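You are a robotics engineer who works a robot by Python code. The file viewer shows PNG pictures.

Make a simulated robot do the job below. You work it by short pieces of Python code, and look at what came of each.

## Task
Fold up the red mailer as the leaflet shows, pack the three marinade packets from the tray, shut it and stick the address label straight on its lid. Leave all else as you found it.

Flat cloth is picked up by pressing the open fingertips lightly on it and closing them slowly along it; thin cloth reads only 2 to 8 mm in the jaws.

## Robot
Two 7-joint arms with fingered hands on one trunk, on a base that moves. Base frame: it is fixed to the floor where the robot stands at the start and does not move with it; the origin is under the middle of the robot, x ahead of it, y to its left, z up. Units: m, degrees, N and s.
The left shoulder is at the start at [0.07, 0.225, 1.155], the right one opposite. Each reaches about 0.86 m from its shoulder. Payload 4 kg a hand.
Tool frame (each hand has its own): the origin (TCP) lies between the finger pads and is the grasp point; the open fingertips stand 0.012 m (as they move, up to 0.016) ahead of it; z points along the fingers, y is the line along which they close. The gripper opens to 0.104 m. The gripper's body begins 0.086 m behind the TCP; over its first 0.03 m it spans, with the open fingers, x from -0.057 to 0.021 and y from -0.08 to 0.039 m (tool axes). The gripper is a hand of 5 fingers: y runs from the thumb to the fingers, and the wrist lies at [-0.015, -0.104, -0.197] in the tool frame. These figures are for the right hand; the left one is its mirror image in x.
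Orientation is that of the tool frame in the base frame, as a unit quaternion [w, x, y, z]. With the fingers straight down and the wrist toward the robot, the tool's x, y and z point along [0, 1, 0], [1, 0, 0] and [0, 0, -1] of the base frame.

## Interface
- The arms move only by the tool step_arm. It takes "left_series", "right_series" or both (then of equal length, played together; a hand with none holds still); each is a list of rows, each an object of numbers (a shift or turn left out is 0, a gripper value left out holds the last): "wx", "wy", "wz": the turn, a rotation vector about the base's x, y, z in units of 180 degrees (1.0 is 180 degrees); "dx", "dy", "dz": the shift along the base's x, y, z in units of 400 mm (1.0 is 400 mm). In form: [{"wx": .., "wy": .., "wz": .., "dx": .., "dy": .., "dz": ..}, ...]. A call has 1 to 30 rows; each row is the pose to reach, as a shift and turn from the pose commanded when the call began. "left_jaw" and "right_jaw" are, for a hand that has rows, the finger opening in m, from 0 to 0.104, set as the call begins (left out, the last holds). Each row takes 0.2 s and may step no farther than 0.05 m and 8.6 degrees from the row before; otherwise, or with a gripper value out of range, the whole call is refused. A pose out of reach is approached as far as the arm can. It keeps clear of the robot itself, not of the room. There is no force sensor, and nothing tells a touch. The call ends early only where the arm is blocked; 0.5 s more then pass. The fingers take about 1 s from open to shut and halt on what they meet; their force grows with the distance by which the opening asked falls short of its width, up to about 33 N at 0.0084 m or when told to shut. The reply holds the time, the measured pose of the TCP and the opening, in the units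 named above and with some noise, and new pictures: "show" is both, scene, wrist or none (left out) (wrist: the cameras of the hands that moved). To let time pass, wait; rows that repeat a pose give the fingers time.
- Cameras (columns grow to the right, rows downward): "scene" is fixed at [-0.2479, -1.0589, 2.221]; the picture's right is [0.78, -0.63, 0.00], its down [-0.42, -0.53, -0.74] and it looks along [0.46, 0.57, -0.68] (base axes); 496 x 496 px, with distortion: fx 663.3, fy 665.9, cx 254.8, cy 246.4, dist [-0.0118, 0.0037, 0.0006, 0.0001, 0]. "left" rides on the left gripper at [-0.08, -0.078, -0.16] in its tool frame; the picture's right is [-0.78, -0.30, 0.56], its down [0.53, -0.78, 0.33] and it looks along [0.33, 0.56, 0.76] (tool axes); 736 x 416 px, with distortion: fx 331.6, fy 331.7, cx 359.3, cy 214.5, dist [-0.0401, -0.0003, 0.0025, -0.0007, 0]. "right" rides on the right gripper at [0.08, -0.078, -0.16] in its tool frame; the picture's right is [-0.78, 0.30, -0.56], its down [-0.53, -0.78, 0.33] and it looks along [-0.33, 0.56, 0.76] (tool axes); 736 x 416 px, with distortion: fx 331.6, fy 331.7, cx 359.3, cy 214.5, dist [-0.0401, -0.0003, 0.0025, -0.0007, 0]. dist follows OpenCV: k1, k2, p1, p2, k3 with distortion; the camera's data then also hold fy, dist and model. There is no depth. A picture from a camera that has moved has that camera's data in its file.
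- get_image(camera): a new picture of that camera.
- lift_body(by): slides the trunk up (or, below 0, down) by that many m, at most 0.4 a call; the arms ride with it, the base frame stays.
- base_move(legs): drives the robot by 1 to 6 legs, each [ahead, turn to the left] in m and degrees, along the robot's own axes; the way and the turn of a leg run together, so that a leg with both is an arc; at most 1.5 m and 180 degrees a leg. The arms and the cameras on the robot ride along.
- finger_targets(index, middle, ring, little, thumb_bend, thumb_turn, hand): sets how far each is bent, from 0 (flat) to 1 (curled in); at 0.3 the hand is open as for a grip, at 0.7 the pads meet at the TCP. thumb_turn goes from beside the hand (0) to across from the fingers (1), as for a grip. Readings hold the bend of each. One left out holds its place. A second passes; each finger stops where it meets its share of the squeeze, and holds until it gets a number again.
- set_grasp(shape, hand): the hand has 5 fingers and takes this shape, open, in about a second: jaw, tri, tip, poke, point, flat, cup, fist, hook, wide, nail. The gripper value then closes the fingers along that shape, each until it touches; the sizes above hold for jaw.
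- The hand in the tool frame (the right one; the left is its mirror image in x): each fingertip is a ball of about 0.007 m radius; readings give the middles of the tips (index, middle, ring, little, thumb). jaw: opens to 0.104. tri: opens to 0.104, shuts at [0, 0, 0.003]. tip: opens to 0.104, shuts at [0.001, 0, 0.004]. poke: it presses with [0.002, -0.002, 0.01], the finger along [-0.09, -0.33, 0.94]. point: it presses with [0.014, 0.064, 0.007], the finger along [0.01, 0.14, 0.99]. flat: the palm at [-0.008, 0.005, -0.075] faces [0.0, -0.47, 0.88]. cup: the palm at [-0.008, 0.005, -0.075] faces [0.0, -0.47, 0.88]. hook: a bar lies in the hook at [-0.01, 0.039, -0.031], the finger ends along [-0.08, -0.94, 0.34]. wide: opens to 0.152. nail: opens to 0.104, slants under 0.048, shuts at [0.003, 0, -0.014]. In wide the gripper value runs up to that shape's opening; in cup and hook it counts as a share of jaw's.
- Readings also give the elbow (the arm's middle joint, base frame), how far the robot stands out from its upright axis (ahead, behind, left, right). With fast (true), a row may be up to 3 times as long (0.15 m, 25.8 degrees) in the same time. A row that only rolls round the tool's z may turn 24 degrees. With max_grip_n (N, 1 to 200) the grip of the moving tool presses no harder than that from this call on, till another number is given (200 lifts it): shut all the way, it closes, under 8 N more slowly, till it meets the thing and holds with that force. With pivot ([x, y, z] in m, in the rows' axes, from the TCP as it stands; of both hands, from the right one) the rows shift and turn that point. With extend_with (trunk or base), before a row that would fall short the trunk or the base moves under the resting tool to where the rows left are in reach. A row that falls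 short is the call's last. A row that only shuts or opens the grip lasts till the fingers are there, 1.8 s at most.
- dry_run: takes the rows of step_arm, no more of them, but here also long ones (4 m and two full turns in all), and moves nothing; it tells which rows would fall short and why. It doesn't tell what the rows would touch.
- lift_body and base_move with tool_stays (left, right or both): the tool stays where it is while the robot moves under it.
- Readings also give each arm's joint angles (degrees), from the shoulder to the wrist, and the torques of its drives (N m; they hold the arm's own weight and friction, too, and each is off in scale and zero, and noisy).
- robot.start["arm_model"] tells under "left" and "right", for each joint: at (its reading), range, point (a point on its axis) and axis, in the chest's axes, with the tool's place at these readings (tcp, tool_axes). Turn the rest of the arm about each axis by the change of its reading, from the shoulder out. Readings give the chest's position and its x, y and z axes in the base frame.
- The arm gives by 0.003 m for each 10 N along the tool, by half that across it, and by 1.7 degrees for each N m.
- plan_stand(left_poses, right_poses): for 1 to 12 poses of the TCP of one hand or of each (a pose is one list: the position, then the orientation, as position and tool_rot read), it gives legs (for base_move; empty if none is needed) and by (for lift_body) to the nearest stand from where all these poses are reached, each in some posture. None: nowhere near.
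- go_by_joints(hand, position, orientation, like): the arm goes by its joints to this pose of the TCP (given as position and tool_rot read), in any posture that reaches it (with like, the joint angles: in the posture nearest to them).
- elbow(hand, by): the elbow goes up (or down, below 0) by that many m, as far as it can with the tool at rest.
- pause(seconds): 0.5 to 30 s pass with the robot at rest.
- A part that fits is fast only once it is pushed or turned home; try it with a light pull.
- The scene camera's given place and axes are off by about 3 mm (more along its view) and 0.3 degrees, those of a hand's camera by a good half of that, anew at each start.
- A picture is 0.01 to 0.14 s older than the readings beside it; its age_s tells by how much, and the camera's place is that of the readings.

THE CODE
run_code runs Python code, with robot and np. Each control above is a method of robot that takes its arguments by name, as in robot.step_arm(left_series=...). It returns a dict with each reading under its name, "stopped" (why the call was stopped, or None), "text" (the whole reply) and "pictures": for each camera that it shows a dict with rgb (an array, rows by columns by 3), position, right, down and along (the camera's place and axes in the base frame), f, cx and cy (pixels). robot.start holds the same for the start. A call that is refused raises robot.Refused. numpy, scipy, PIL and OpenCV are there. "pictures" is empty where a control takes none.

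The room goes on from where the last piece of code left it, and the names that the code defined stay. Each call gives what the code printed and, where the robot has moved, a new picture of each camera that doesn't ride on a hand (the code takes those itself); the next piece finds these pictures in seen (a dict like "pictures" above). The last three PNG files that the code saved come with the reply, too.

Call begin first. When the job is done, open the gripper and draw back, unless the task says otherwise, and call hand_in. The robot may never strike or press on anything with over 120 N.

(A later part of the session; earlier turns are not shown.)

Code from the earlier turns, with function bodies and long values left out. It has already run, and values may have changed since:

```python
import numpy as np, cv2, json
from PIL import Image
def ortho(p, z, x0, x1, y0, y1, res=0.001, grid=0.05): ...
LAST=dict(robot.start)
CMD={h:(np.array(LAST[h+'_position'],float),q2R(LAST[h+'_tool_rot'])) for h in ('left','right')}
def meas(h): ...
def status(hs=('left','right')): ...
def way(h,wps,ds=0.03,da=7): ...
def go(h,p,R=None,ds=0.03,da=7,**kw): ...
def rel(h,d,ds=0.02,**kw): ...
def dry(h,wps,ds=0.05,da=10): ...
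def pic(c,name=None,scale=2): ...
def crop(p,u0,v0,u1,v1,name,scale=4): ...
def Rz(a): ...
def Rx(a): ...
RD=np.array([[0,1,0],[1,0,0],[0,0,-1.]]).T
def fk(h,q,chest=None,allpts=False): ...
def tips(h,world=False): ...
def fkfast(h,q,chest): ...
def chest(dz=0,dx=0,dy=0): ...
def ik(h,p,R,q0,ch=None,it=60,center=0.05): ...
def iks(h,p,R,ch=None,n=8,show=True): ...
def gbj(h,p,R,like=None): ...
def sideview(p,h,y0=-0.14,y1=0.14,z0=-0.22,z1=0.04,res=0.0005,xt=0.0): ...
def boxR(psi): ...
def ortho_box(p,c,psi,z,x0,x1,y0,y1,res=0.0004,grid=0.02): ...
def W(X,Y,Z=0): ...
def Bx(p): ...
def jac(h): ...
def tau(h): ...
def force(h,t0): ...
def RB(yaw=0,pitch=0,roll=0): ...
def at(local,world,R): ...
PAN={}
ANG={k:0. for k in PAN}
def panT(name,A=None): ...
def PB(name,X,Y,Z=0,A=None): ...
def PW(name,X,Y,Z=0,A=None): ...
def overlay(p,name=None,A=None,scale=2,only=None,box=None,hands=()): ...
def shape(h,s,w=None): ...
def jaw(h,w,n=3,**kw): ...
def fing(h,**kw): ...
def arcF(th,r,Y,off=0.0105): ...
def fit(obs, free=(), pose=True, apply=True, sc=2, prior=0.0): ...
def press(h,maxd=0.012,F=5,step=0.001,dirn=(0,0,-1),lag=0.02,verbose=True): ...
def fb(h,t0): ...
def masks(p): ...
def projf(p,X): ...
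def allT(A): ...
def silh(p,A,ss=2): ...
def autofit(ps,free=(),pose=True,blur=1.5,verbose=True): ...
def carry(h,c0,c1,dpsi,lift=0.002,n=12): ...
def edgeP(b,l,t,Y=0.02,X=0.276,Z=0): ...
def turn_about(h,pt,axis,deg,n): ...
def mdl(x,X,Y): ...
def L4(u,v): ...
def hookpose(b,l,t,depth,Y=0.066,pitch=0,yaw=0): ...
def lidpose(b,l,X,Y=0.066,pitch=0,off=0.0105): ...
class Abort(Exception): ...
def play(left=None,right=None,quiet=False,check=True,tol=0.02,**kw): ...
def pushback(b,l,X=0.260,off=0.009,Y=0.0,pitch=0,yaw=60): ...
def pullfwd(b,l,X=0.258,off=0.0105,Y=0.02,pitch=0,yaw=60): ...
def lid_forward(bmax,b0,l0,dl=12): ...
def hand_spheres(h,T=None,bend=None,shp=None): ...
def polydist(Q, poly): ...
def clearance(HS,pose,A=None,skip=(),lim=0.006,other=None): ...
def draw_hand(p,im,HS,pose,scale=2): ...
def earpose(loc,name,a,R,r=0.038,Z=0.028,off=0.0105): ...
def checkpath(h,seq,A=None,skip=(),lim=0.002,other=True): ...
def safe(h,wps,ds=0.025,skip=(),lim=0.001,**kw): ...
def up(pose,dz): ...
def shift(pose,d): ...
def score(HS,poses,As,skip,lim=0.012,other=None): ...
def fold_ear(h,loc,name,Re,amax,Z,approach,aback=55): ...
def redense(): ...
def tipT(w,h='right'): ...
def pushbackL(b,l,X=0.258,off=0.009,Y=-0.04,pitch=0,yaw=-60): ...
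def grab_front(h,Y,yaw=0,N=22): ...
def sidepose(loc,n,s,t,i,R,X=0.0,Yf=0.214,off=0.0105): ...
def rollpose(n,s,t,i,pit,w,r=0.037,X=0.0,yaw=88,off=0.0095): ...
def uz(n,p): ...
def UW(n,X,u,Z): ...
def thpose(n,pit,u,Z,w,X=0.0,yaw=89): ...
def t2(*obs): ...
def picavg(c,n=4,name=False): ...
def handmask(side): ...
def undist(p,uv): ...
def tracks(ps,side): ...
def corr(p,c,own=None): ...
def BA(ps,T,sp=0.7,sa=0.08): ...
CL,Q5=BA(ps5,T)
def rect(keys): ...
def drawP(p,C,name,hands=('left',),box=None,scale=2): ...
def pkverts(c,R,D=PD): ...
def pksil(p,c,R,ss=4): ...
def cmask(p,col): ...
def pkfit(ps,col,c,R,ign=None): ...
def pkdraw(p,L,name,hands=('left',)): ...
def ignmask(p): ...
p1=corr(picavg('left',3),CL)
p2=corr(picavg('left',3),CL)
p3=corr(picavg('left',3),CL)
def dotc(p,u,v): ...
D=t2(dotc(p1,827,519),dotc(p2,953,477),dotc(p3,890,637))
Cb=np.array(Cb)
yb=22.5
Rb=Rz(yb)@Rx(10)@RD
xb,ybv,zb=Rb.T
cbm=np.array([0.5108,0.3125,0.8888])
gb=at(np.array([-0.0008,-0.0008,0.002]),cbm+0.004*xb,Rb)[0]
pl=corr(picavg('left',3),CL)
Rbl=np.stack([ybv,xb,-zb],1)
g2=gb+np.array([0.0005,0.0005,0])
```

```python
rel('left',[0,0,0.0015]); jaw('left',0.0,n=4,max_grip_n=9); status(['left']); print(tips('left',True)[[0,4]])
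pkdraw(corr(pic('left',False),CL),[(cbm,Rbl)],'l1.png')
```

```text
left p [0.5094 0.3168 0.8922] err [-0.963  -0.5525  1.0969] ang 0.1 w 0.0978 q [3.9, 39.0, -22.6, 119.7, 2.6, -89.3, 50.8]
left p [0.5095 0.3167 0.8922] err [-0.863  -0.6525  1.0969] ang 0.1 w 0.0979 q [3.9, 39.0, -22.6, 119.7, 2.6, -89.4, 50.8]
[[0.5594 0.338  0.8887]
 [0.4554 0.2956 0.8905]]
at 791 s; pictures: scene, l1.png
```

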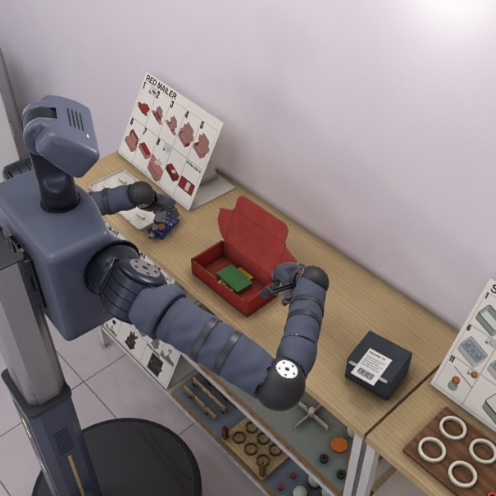

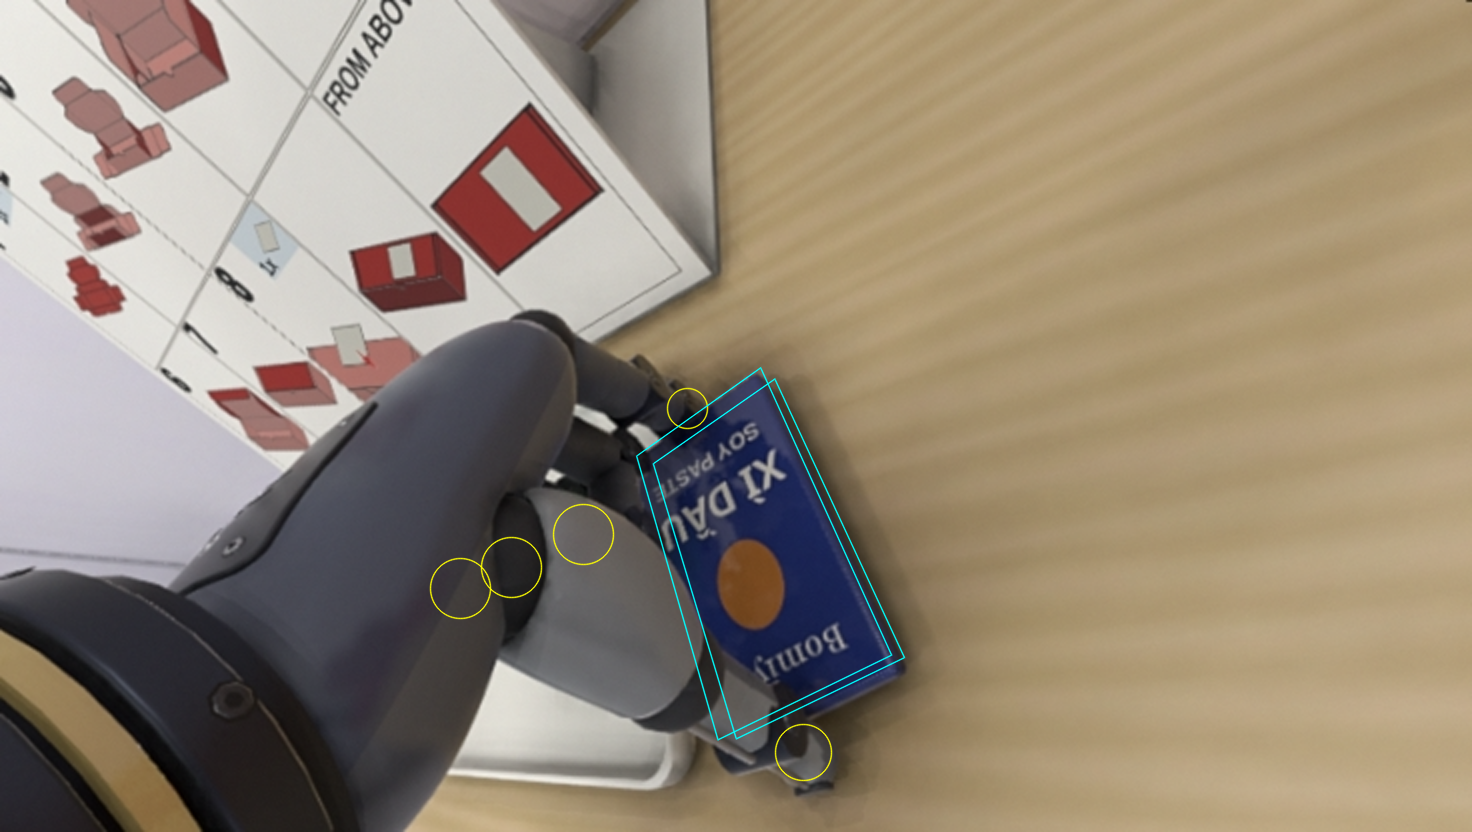

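```python
for k in range(3):
    rel('left',[0,0,0.0015],quiet=True); jaw('left',0.0,n=3); status(['left']); print(tips('left',True)[[0,4]])
    if LAST['left_opening' if 'left_opening' in LAST else [k for k in LAST if 'left' in k and ('open' in k or 'width' in k or 'jaw' in k)][0]]<0.095: break
pkdraw(corr(pic('left',False),CL),[(cbm,Rbl)],'l1.png')
```

```text
left p [0.5102 0.3162 0.8927] err [-0.163  -1.1525  0.0969] ang 0.2 w 0.0972 q [4.0, 39.0, -22.5, 119.8, 2.7, -89.5, 50.8]
[[0.5601 0.3375 0.8891]
 [0.4566 0.2946 0.8912]]
left p [0.5093 0.3154 0.8935] err [-1.063  -1.9525 -0.6031] ang 0.2 w 0.0971 q [4.1, 39.0, -22.5, 120.0, 2.8, -89.7, 50.7]
[[0.5592 0.3367 0.8899]
 [0.4557 0.2938 0.892 ]]
left p [0.5108 0.3159 0.8952] err [ 0.437  -1.4525 -0.4031] ang 0.2 w 0.0971 q [4.2, 39.0, -22.4, 120.1, 2.8, -89.9, 50.6]
[[0.5607 0.3372 0.8916]
 [0.4572 0.2943 0.8937]]
at 795 s; pictures: scene, l1.png
```

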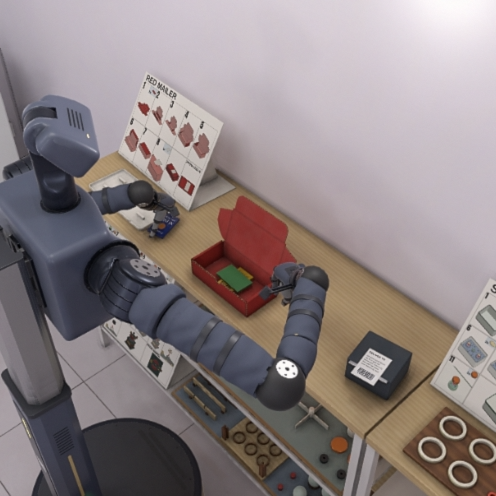

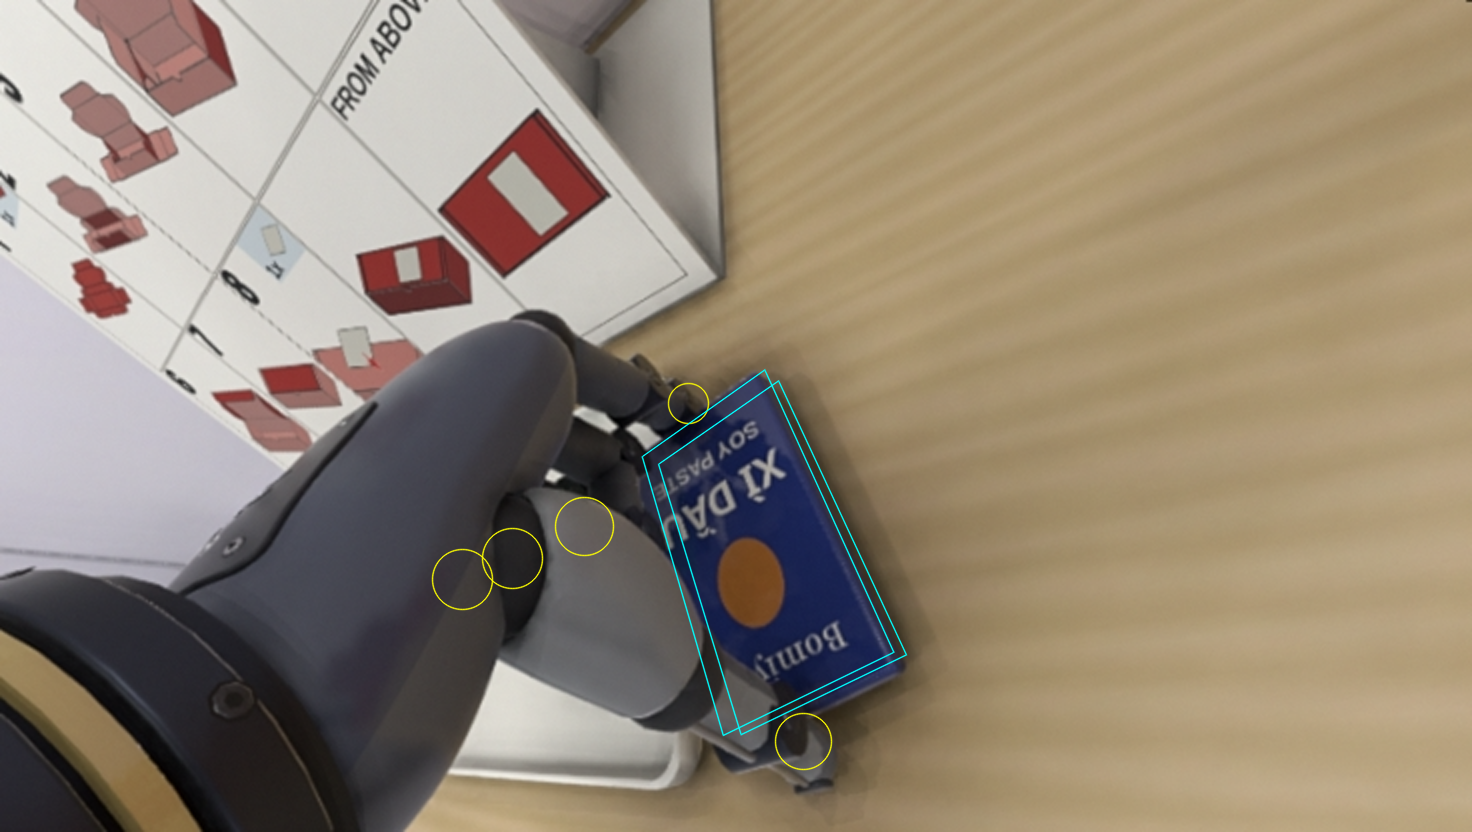

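```python
rel('left',[0,-0.003,0.012],ds=0.004)
a=corr(picavg('left',2),CL); robot.pause(seconds=6); b=corr(picavg('left',2),CL); status(['left'])
Image.fromarray(np.hstack([cv2.resize(q['rgb'][150:416,260:500],None,fx=3,fy=3,interpolation=cv2.INTER_CUBIC) for q in (a,b)])).save('l1.png')
print(dotc(a,750,583)[1:],dotc(b,750,583)[1:])
```

```text
left p [0.5092 0.3133 0.9079] err [-1.163  -1.0525  0.2969] ang 0.2 w 0.0971 q [5.0, 39.0, -22.1, 121.8, 3.5, -92.3, 50.1]
left p [0.5092 0.3133 0.9079] err [-1.163  -1.0525  0.2969] ang 0.2 w 0.0971 q [5.0, 39.0, -22.1, 121.8, 3.5, -92.3, 50.1]
(np.float64(750.4803746654773), np.float64(582.1306868867083)) (np.float64(750.4180765805877), np.float64(582.060106856634))
at 802 s; pictures: scene, l1.png
```

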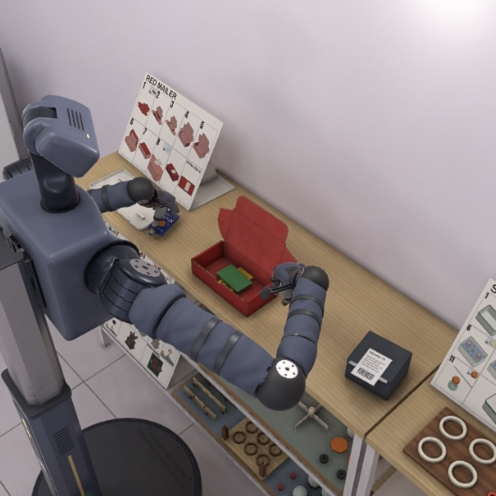

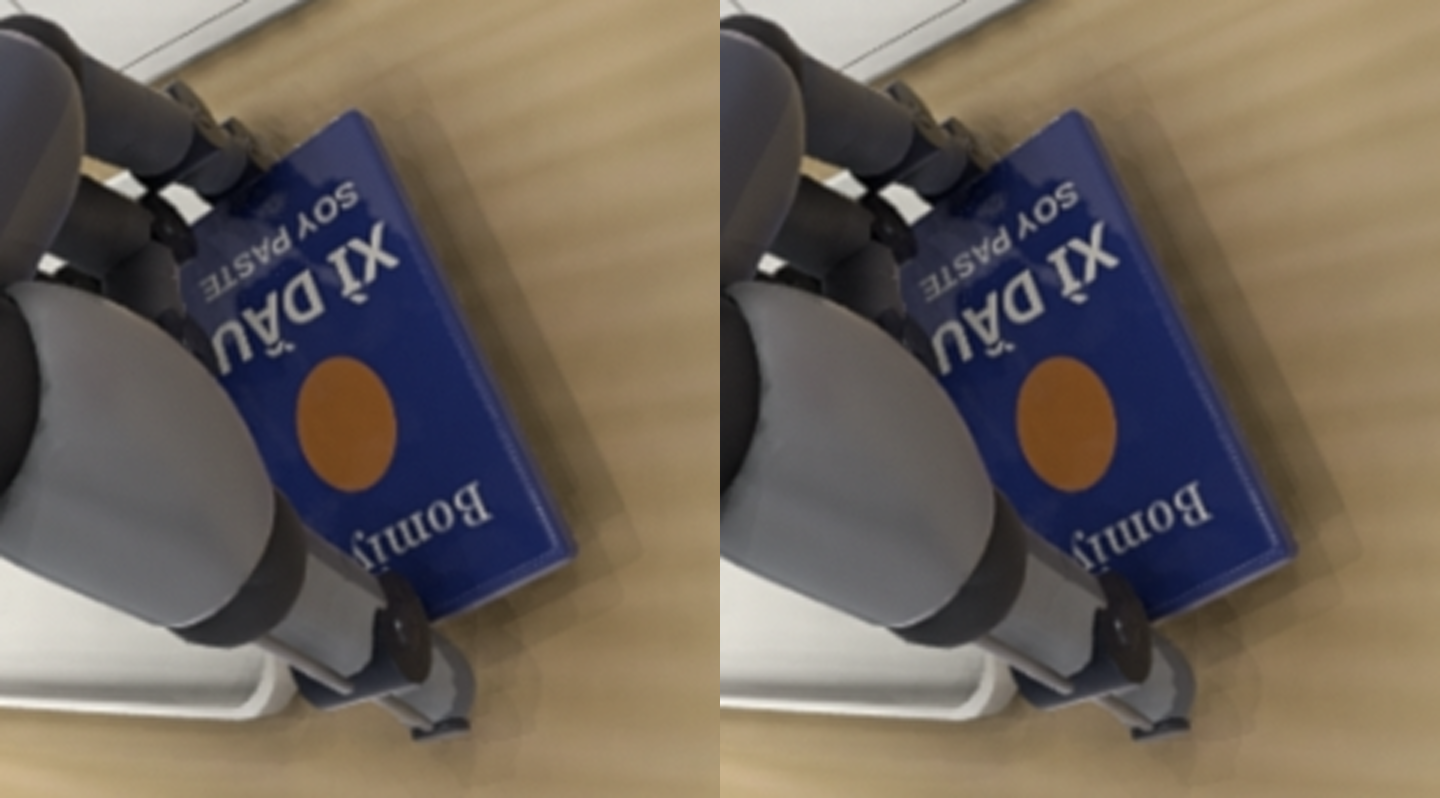

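```python
Rp=RB(-90,0)
wps=[(np.array([0.51,0.26,0.915]),Rz(10)@RD),(np.array([0.51,0.23,0.915]),Rz(-40)@RD),(np.array([0.51,0.22,0.925]),Rp)]
wps2=[(W(-0.012,0.21,0.095),Rp),(W(-0.008,0.12,0.10),Rp),(W(0.0,0.004,0.09),Rp)]
print(checkpath('left',way('left',wps+wps2,0.006,3),lim=0.01))
play(left=way('left',wps,0.012,4))
b=corr(picavg('left',2),CL); print(dotc(b,750,583)[1:])
if abs(dotc(b,750,583)[2]-582)<4:
    play(left=way('left',wps2,0.012,4))
    b=corr(picavg('left',2),CL); print(dotc(b,750,583)[1:])
overlay(b,'l.png',hands=('left',)); pr=pic('right',False); crop(pr,200,0,440,240,'r.png',4)
print(checkpath('left',[(W(0.004,0.004,z),Rp) for z in (0.06,0.04,0.025)],lim=0.012,skip=(('*','base'),('*','table'))))
```

```text
{}
left p [0.5085 0.2197 0.9265] err [-1.5 -0.3  1.5] ang 0.2 w 0.0971 q [27.1, 50.9, -35.6, 102.5, 86.6, -73.4, -57.0]
(np.float64(750.7424778761062), np.float64(582.1088495575221))
left p [ 0.5278 -0.0109  0.9745] err [-1.9933 -2.2412  2.    ] ang 0.3 w 0.097 q [43.9, 21.3, -51.0, 100.3, 66.2, -77.6, -28.2]
(np.float64(751.0390070921986), np.float64(582.0177304964539))
{('little_p', 'lid'): (6.0, 2), ('little_p', 'B'): (6.1, 2), ('little_m', 'B'): (6.6, 2), ('little_m', 'lid'): (6.5, 2)}
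at 813 s; pictures: scene, l.png, r.png
```

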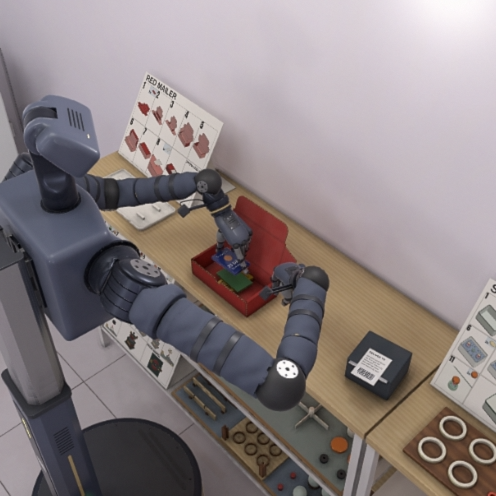

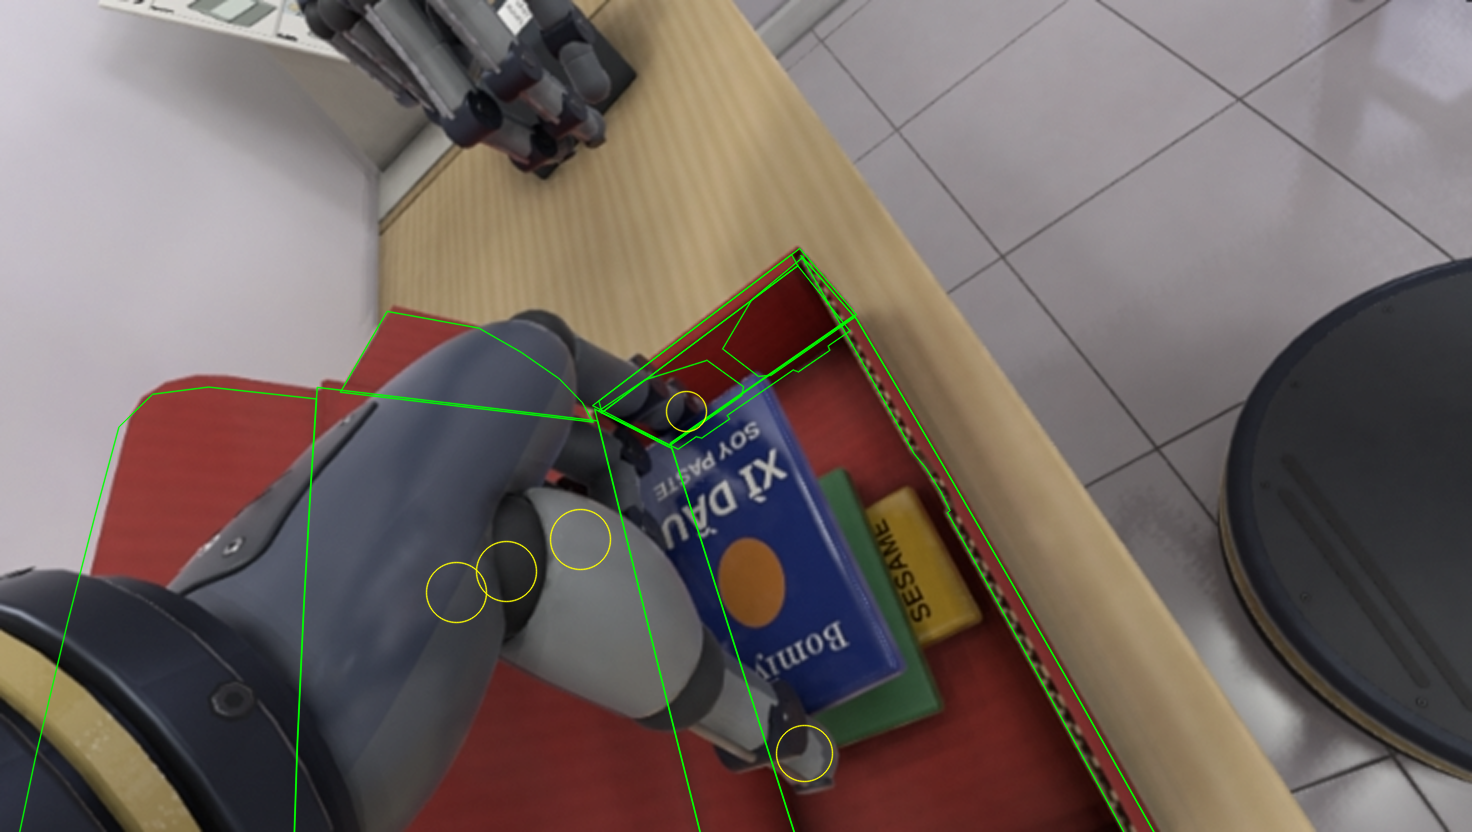

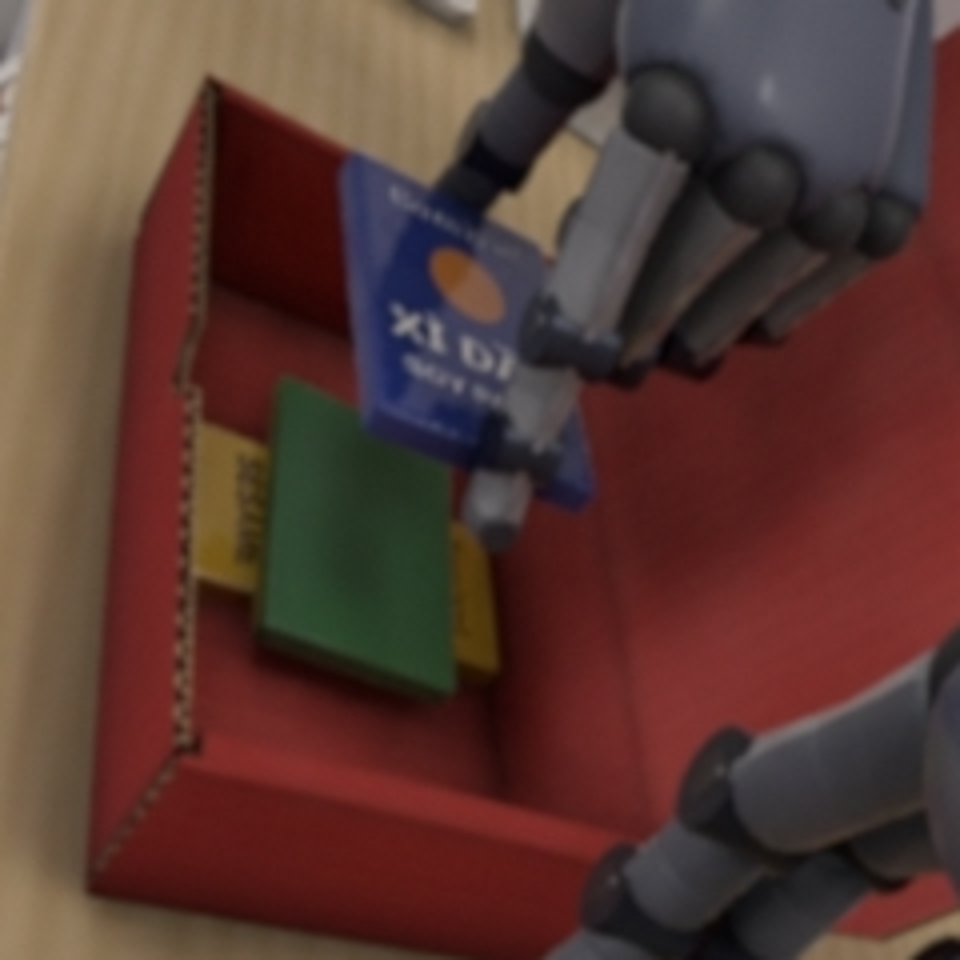

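```python
go('left',W(0.005,0.005,0.045),Rp,ds=0.012,quiet=True)
print(Bx(meas('left')[0]))
go('left',W(0.005,0.005,0.026),Rp,ds=0.005)
print(Bx(meas('left')[0]))
pr=pic('right',False); crop(pr,200,0,440,240,'r.png',4)
jaw('left',0.104,n=3)
go('left',W(0.004,0.005,0.05),Rp,ds=0.008,quiet=True)
go('left',W(-0.004,0.005,0.10),Rp,ds=0.02)
jaw('left',0.104,n=1,max_grip_n=200)
safe('left',[(W(-0.02,0.17,0.12),RB(-75,10))],ds=0.03)
pl=corr(picavg('left',3),CL); pr=picavg('right',3)
autofit([pl,pr],['lid'])
overlay(pl,'l.png'); overlay(pr,'r2.png');
```

```text
[0.0046 0.003  0.0469]
left p [ 0.5331 -0.0086  0.9083] err [-1.6031 -1.3176 -0.2   ] ang 0.3 w 0.097 q [39.2, 20.9, -53.1, 93.6, 64.1, -70.8, -35.3]
[0.0033 0.0038 0.0258]
left p [ 0.522  -0.0069  0.9816] err [-3.729   1.0652 -0.9   ] ang 0.4 w 0.0986 q [44.0, 22.1, -50.6, 102.4, 66.5, -78.4, -26.9]
left p [0.495  0.1536 1.0035] err [-2.2562 -1.7452  1.    ] ang 0.4 w 0.0986 q [23.5, 51.7, -29.5, 119.7, 81.1, -64.1, -30.1]
c [ 0.531  -0.0124] psi 4.0 {'lid': -19.8} rms 0.060
at 825 s; pictures: scene, r.png, l.png, r2.png
```

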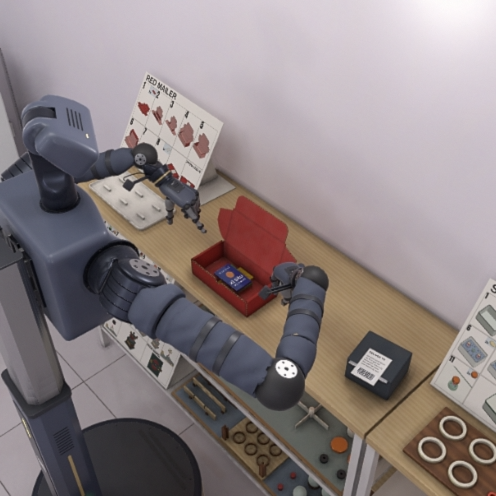

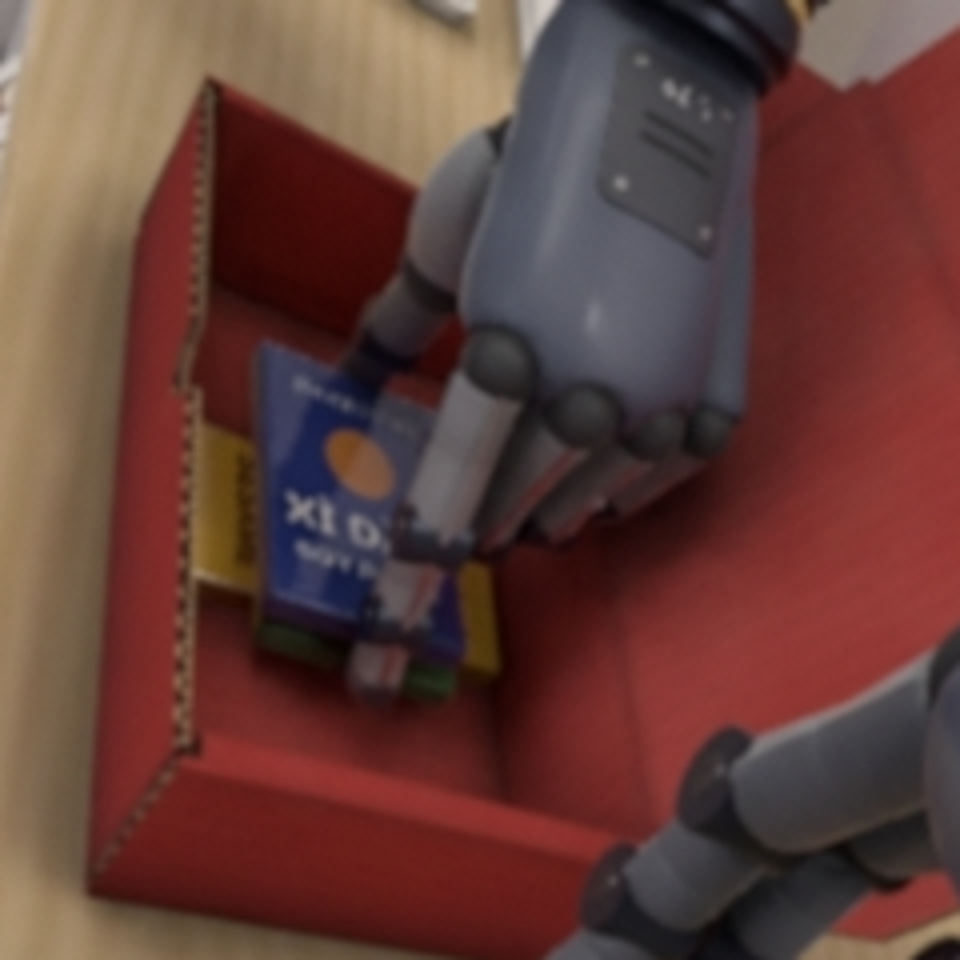

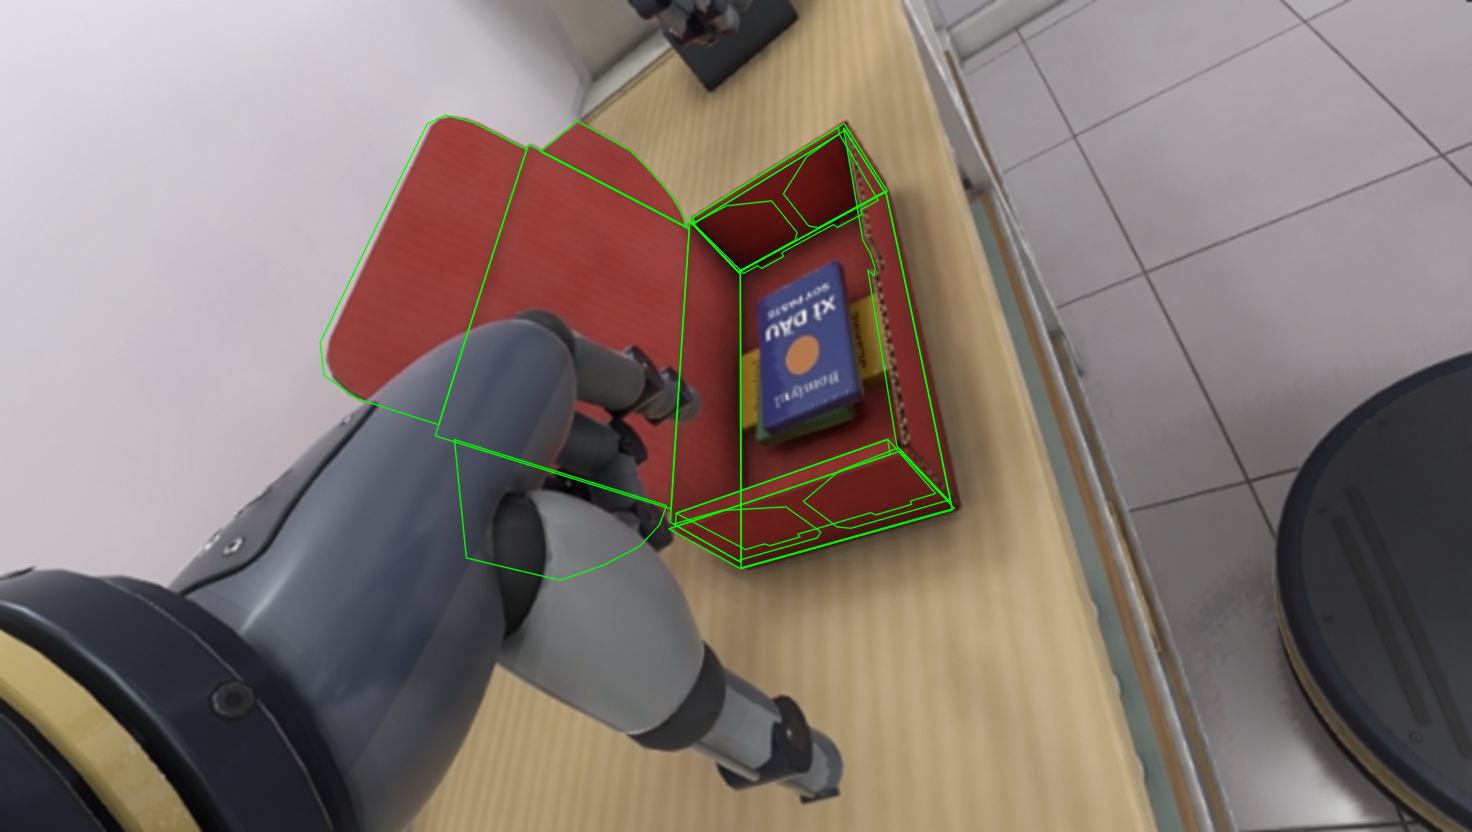

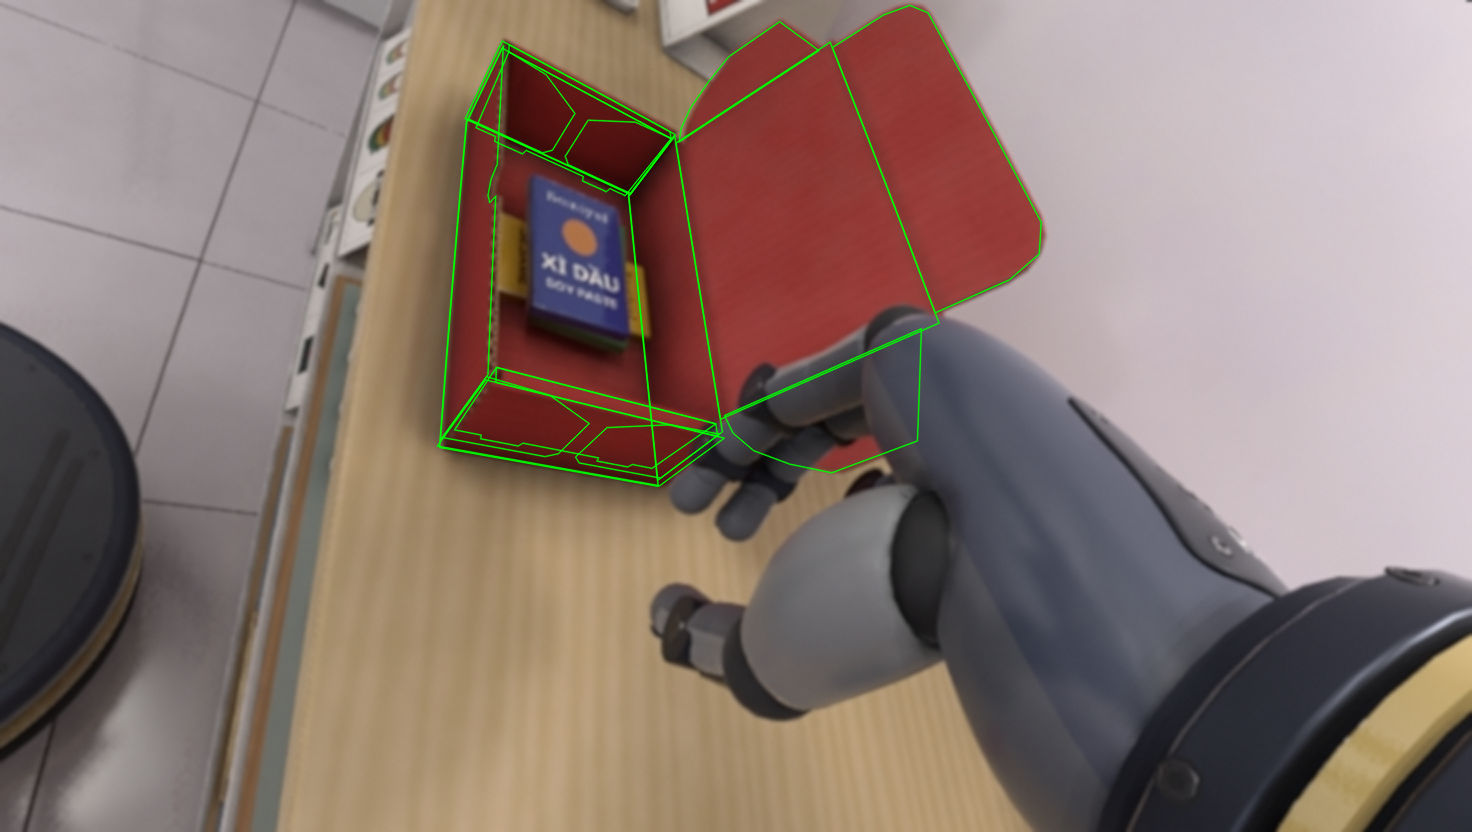

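```python
for k in ('lid','tuck','wingR','B','F'): print(k,PAN[k])
m=robot.start['arm_model']['right']; print([(j['range']) for j in (m['joints'] if 'joints' in m else m.values()) if isinstance(j,dict)])
ANG['lid']=-20.5
TX=0.2245
def tuckpose(beta,gam,pit,r=0.033,Y=-0.02,yaw=0):
    A=dict(lid=beta,tuck=gam)
    return at(np.array([0,0,0.003]),PW('tuck',TX+r,Y,-0.001,A),RB(yaw,pit)),A
tp=[(-20,0,-5),(-10,6,8),(-6,15,18),(-6,30,28),(-7,45,38),(-8,60,48),(-9,75,58),(-10,90,66),(-10,98,72)]
for yaw in (0,12):
    TP=[tuckpose(*t,yaw=yaw) for t in tp]
    pre=[(W(0.0,-0.17,0.22),RB(45,10)),(TP[0][0][0]+[0,0,0.06],TP[0][0][1])]
    print(yaw,dry('right',way('right',pre+[t[0] for t in TP],0.05,12))[:400])
print([np.round(Bx(t[0][0]),3) for t in TP])
```

```text
lid ('B', (0.1145, 0), (1, 0), [(0.1145, -0.103), (0.1145, 0.103), (0.2245, 0.103), (0.2245, -0.103)])
tuck ('lid', (0.2245, 0), (1, 0), [(0.2245, -0.0975), (0.2245, 0.0975), (0.256, 0.0975), (0.27, 0.092), (0.276, 0.078), (0.276, -0.078), (0.27, -0.092), (0.256, -0.0975)])
wingR ('lid', (0, -0.102), (0, -1), [(0.117, -0.102), (0.12, -0.113), (0.129, -0.126), (0.145, -0.139), (0.163, -0.15), (0.201, -0.15), (0.217, -0.102)])
B ('base', (0.057, 0), (1, 0), [(0.057, -0.11), (0.057, 0.11), (0.1145, 0.11), (0.1145, -0.11)])
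F ('base', (-0.057, 0), (-1, 0), [(-0.057, -0.11), (-0.057, 0.11), (-0.1135, 0.11), (-0.1135, 0.011), (-0.106, 0.008), (-0.103, 0), (-0.106, -0.008), (-0.1135, -0.011), (-0.1135, -0.11)])
[]
0 every row is in reach
right fingertips at the last pose, as now bent (base frame): [[0.582, -0.019, 1.067], [0.583, -0.037, 1.067], [0.519, -0.057, 1.063], [0.514, -0.069, 1.063], [0.57, -0.028, 1.034]]
12 every row is in reach
right fingertips at the last pose, as now bent (base frame): [[0.58, -0.018, 1.067], [0.584, -0.035, 1.067], [0.527, -0.068, 1.063], [0.524, -0.081, 1.063], [0.571, -0.029, 1.034]]
[array([ 0.107, -0.02 ,  0.195]), array([ 0.079, -0.02 ,  0.202]), array([ 0.063, -0.02 ,  0.203]), array([ 0.055, -0.02 ,  0.2  ]), array([ 0.049, -0.02 ,  0.196]), array([ 0.045, -0.02 ,  0.19 ]), array([ 0.042, -0.021,  0.182]), array([ 0.041, -0.021,  0.174]), array([ 0.04 , -0.021,  0.169])]
at 825 s; pictures: scene
```

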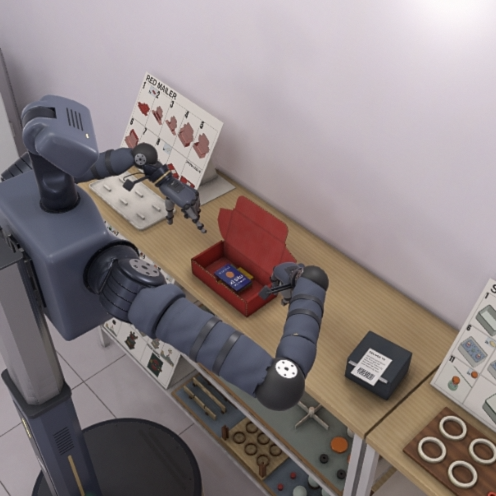

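```python
shape('left','tri',0.036)
Rl=RB(-90,0); gl=W(-0.018,0.1095,0.034)
safe('left',[(gl+[0,0,0.07],Rl),(gl,Rl)],ds=0.02)
print(uz('L',meas('left')[0]))
jaw('left',0.0,n=3,max_grip_n=24); status(['left'])
press('left',maxd=0.005,F=5)
jaw('right',0.04,max_grip_n=200)
pl=corr(picavg('left',2),CL); pr=picavg('right',2)
autofit([pr],['lid'])
TP=[tuckpose(*t) for t in tp]
p0,R0=TP[0][0]
ud=PW('tuck',0.27,0)-PW('tuck',0.26,0); ud/=np.linalg.norm(ud)
safe('right',[(W(0.0,-0.17,0.22),RB(45,10)),(p0+0.06*ud+[0,-0.04,0.01],RB(10,0)),(p0+0.045*ud,R0)],ds=0.03)
pr=picavg('right',2); overlay(pr,'r.png',hands=('right',)); overlay(pl,'l.png',hands=('left',));
```

```text
left p [0.504  0.0962 0.9165] err [-1.3604  0.6201  0.    ] ang 0.1 w 0.0351 q [32.5, 36.9, -46.0, 104.9, 72.4, -71.8, -41.3]
[-0.0193  0.0028  0.034 ]
left p [0.504  0.0959 0.9164] err [-1.3604  0.3201 -0.1   ] ang 0.3 w 0.0051 q [32.4, 36.9, -46.0, 105.0, 72.3, -71.7, -41.3]
press left [(-0.0, -1.3), (3.4, -0.6), (2.4, 1.7), (4.8, 2.6)] tipsZ [0.028  0.0287 0.0974 0.1028 0.03  ]
c [ 0.5374 -0.0118] psi 7.0 {'lid': -18.9} rms 0.039
right p [ 0.6594 -0.0131  1.1192] err [-1.2428  3.6164 -0.3939] ang 0.6 w 0.0399 q [82.4, 18.8, -73.5, 89.7, 54.3, -88.2, 59.3]
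at 838 s; pictures: scene, r.png, l.png
```

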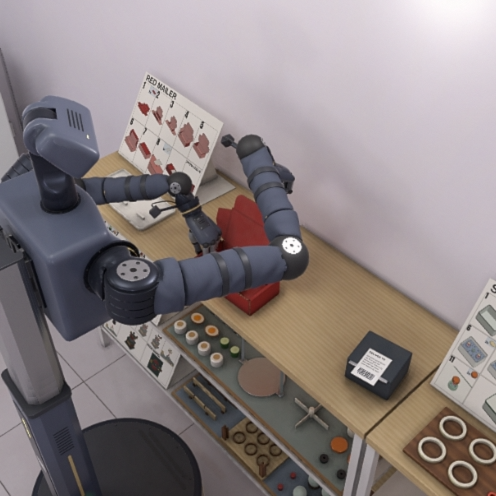

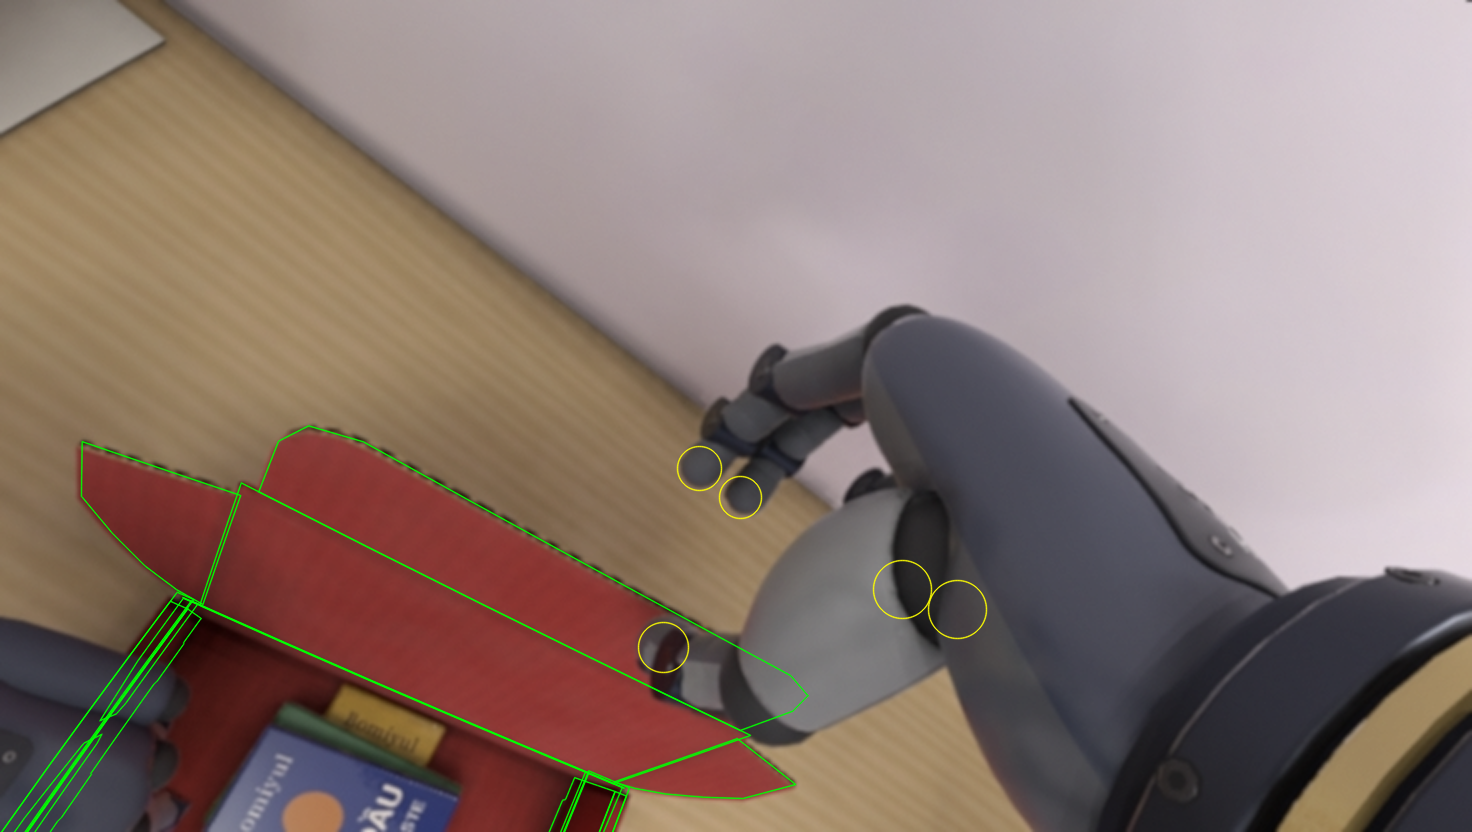

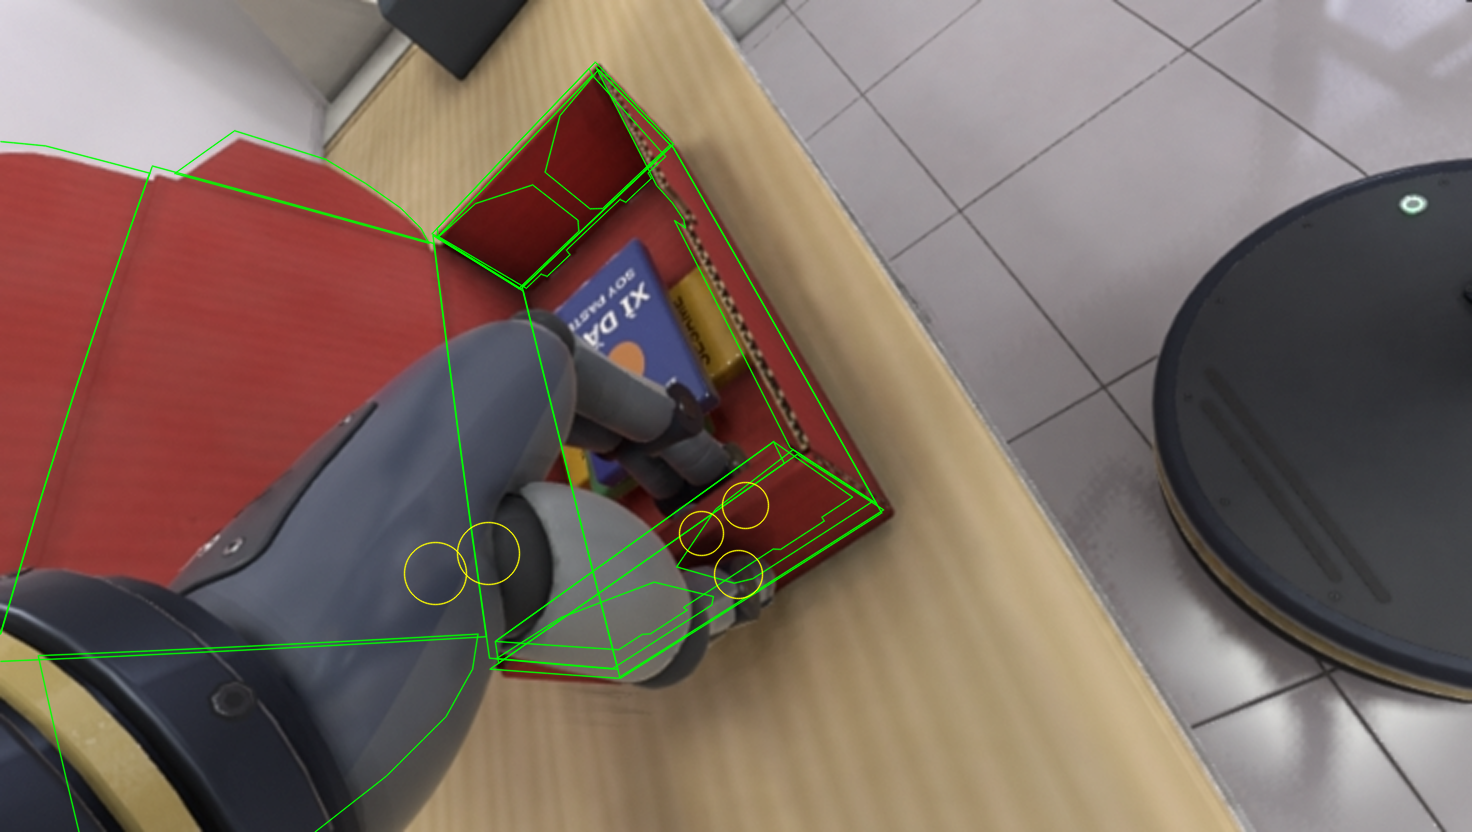

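```python
tp[0]=(-19,0,-5); TP=[tuckpose(*t) for t in tp]
safe('right',[TP[0][0]],ds=0.015)
jaw('right',0.0,n=3,max_grip_n=20); status(['right'])
play(right=way('right',[t[0] for t in TP[1:5]],0.006,3))
pl=corr(picavg('left',2),CL); pr=picavg('right',2); ps=pic('scene',False)
ANG.update(TP[4][1])
overlay(pr,'r.png',hands=('right',)); overlay(pl,'l.png',hands=('left',)); overlay(ps,'s.png',scale=6,box=(170,160,340,340)); status()
```

```text
right p [ 0.6441 -0.0165  1.0768] err [ 0.2598  2.2929 -1.0722] ang 0.5 w 0.0399 q [78.5, 20.9, -76.3, 94.1, 51.1, -85.7, 62.6]
right p [ 0.6442 -0.0168  1.0767] err [ 0.3598  1.9929 -1.1722] ang 0.6 w 0.0 q [78.5, 20.9, -76.3, 94.0, 51.1, -85.9, 62.7]
right p [ 0.5874 -0.0245  1.0836] err [-1.1275  1.1286  5.4359] ang 0.2 w 0.0 q [68.0, 30.4, -92.6, 126.3, -8.4, -89.6, 89.7]
left p [0.5041 0.0941 0.9167] err [-1.2604 -1.4799  5.2   ] ang 0.5 w 0.0044 q [32.3, 36.8, -46.0, 104.9, 72.2, -71.3, -41.4]
right p [ 0.5874 -0.0245  1.0836] err [-1.1275  1.1286  5.4359] ang 0.2 w 0.0 q [68.0, 30.4, -92.6, 126.3, -8.4, -89.6, 89.7]
at 846 s; pictures: scene, r.png, l.png, s.png
```

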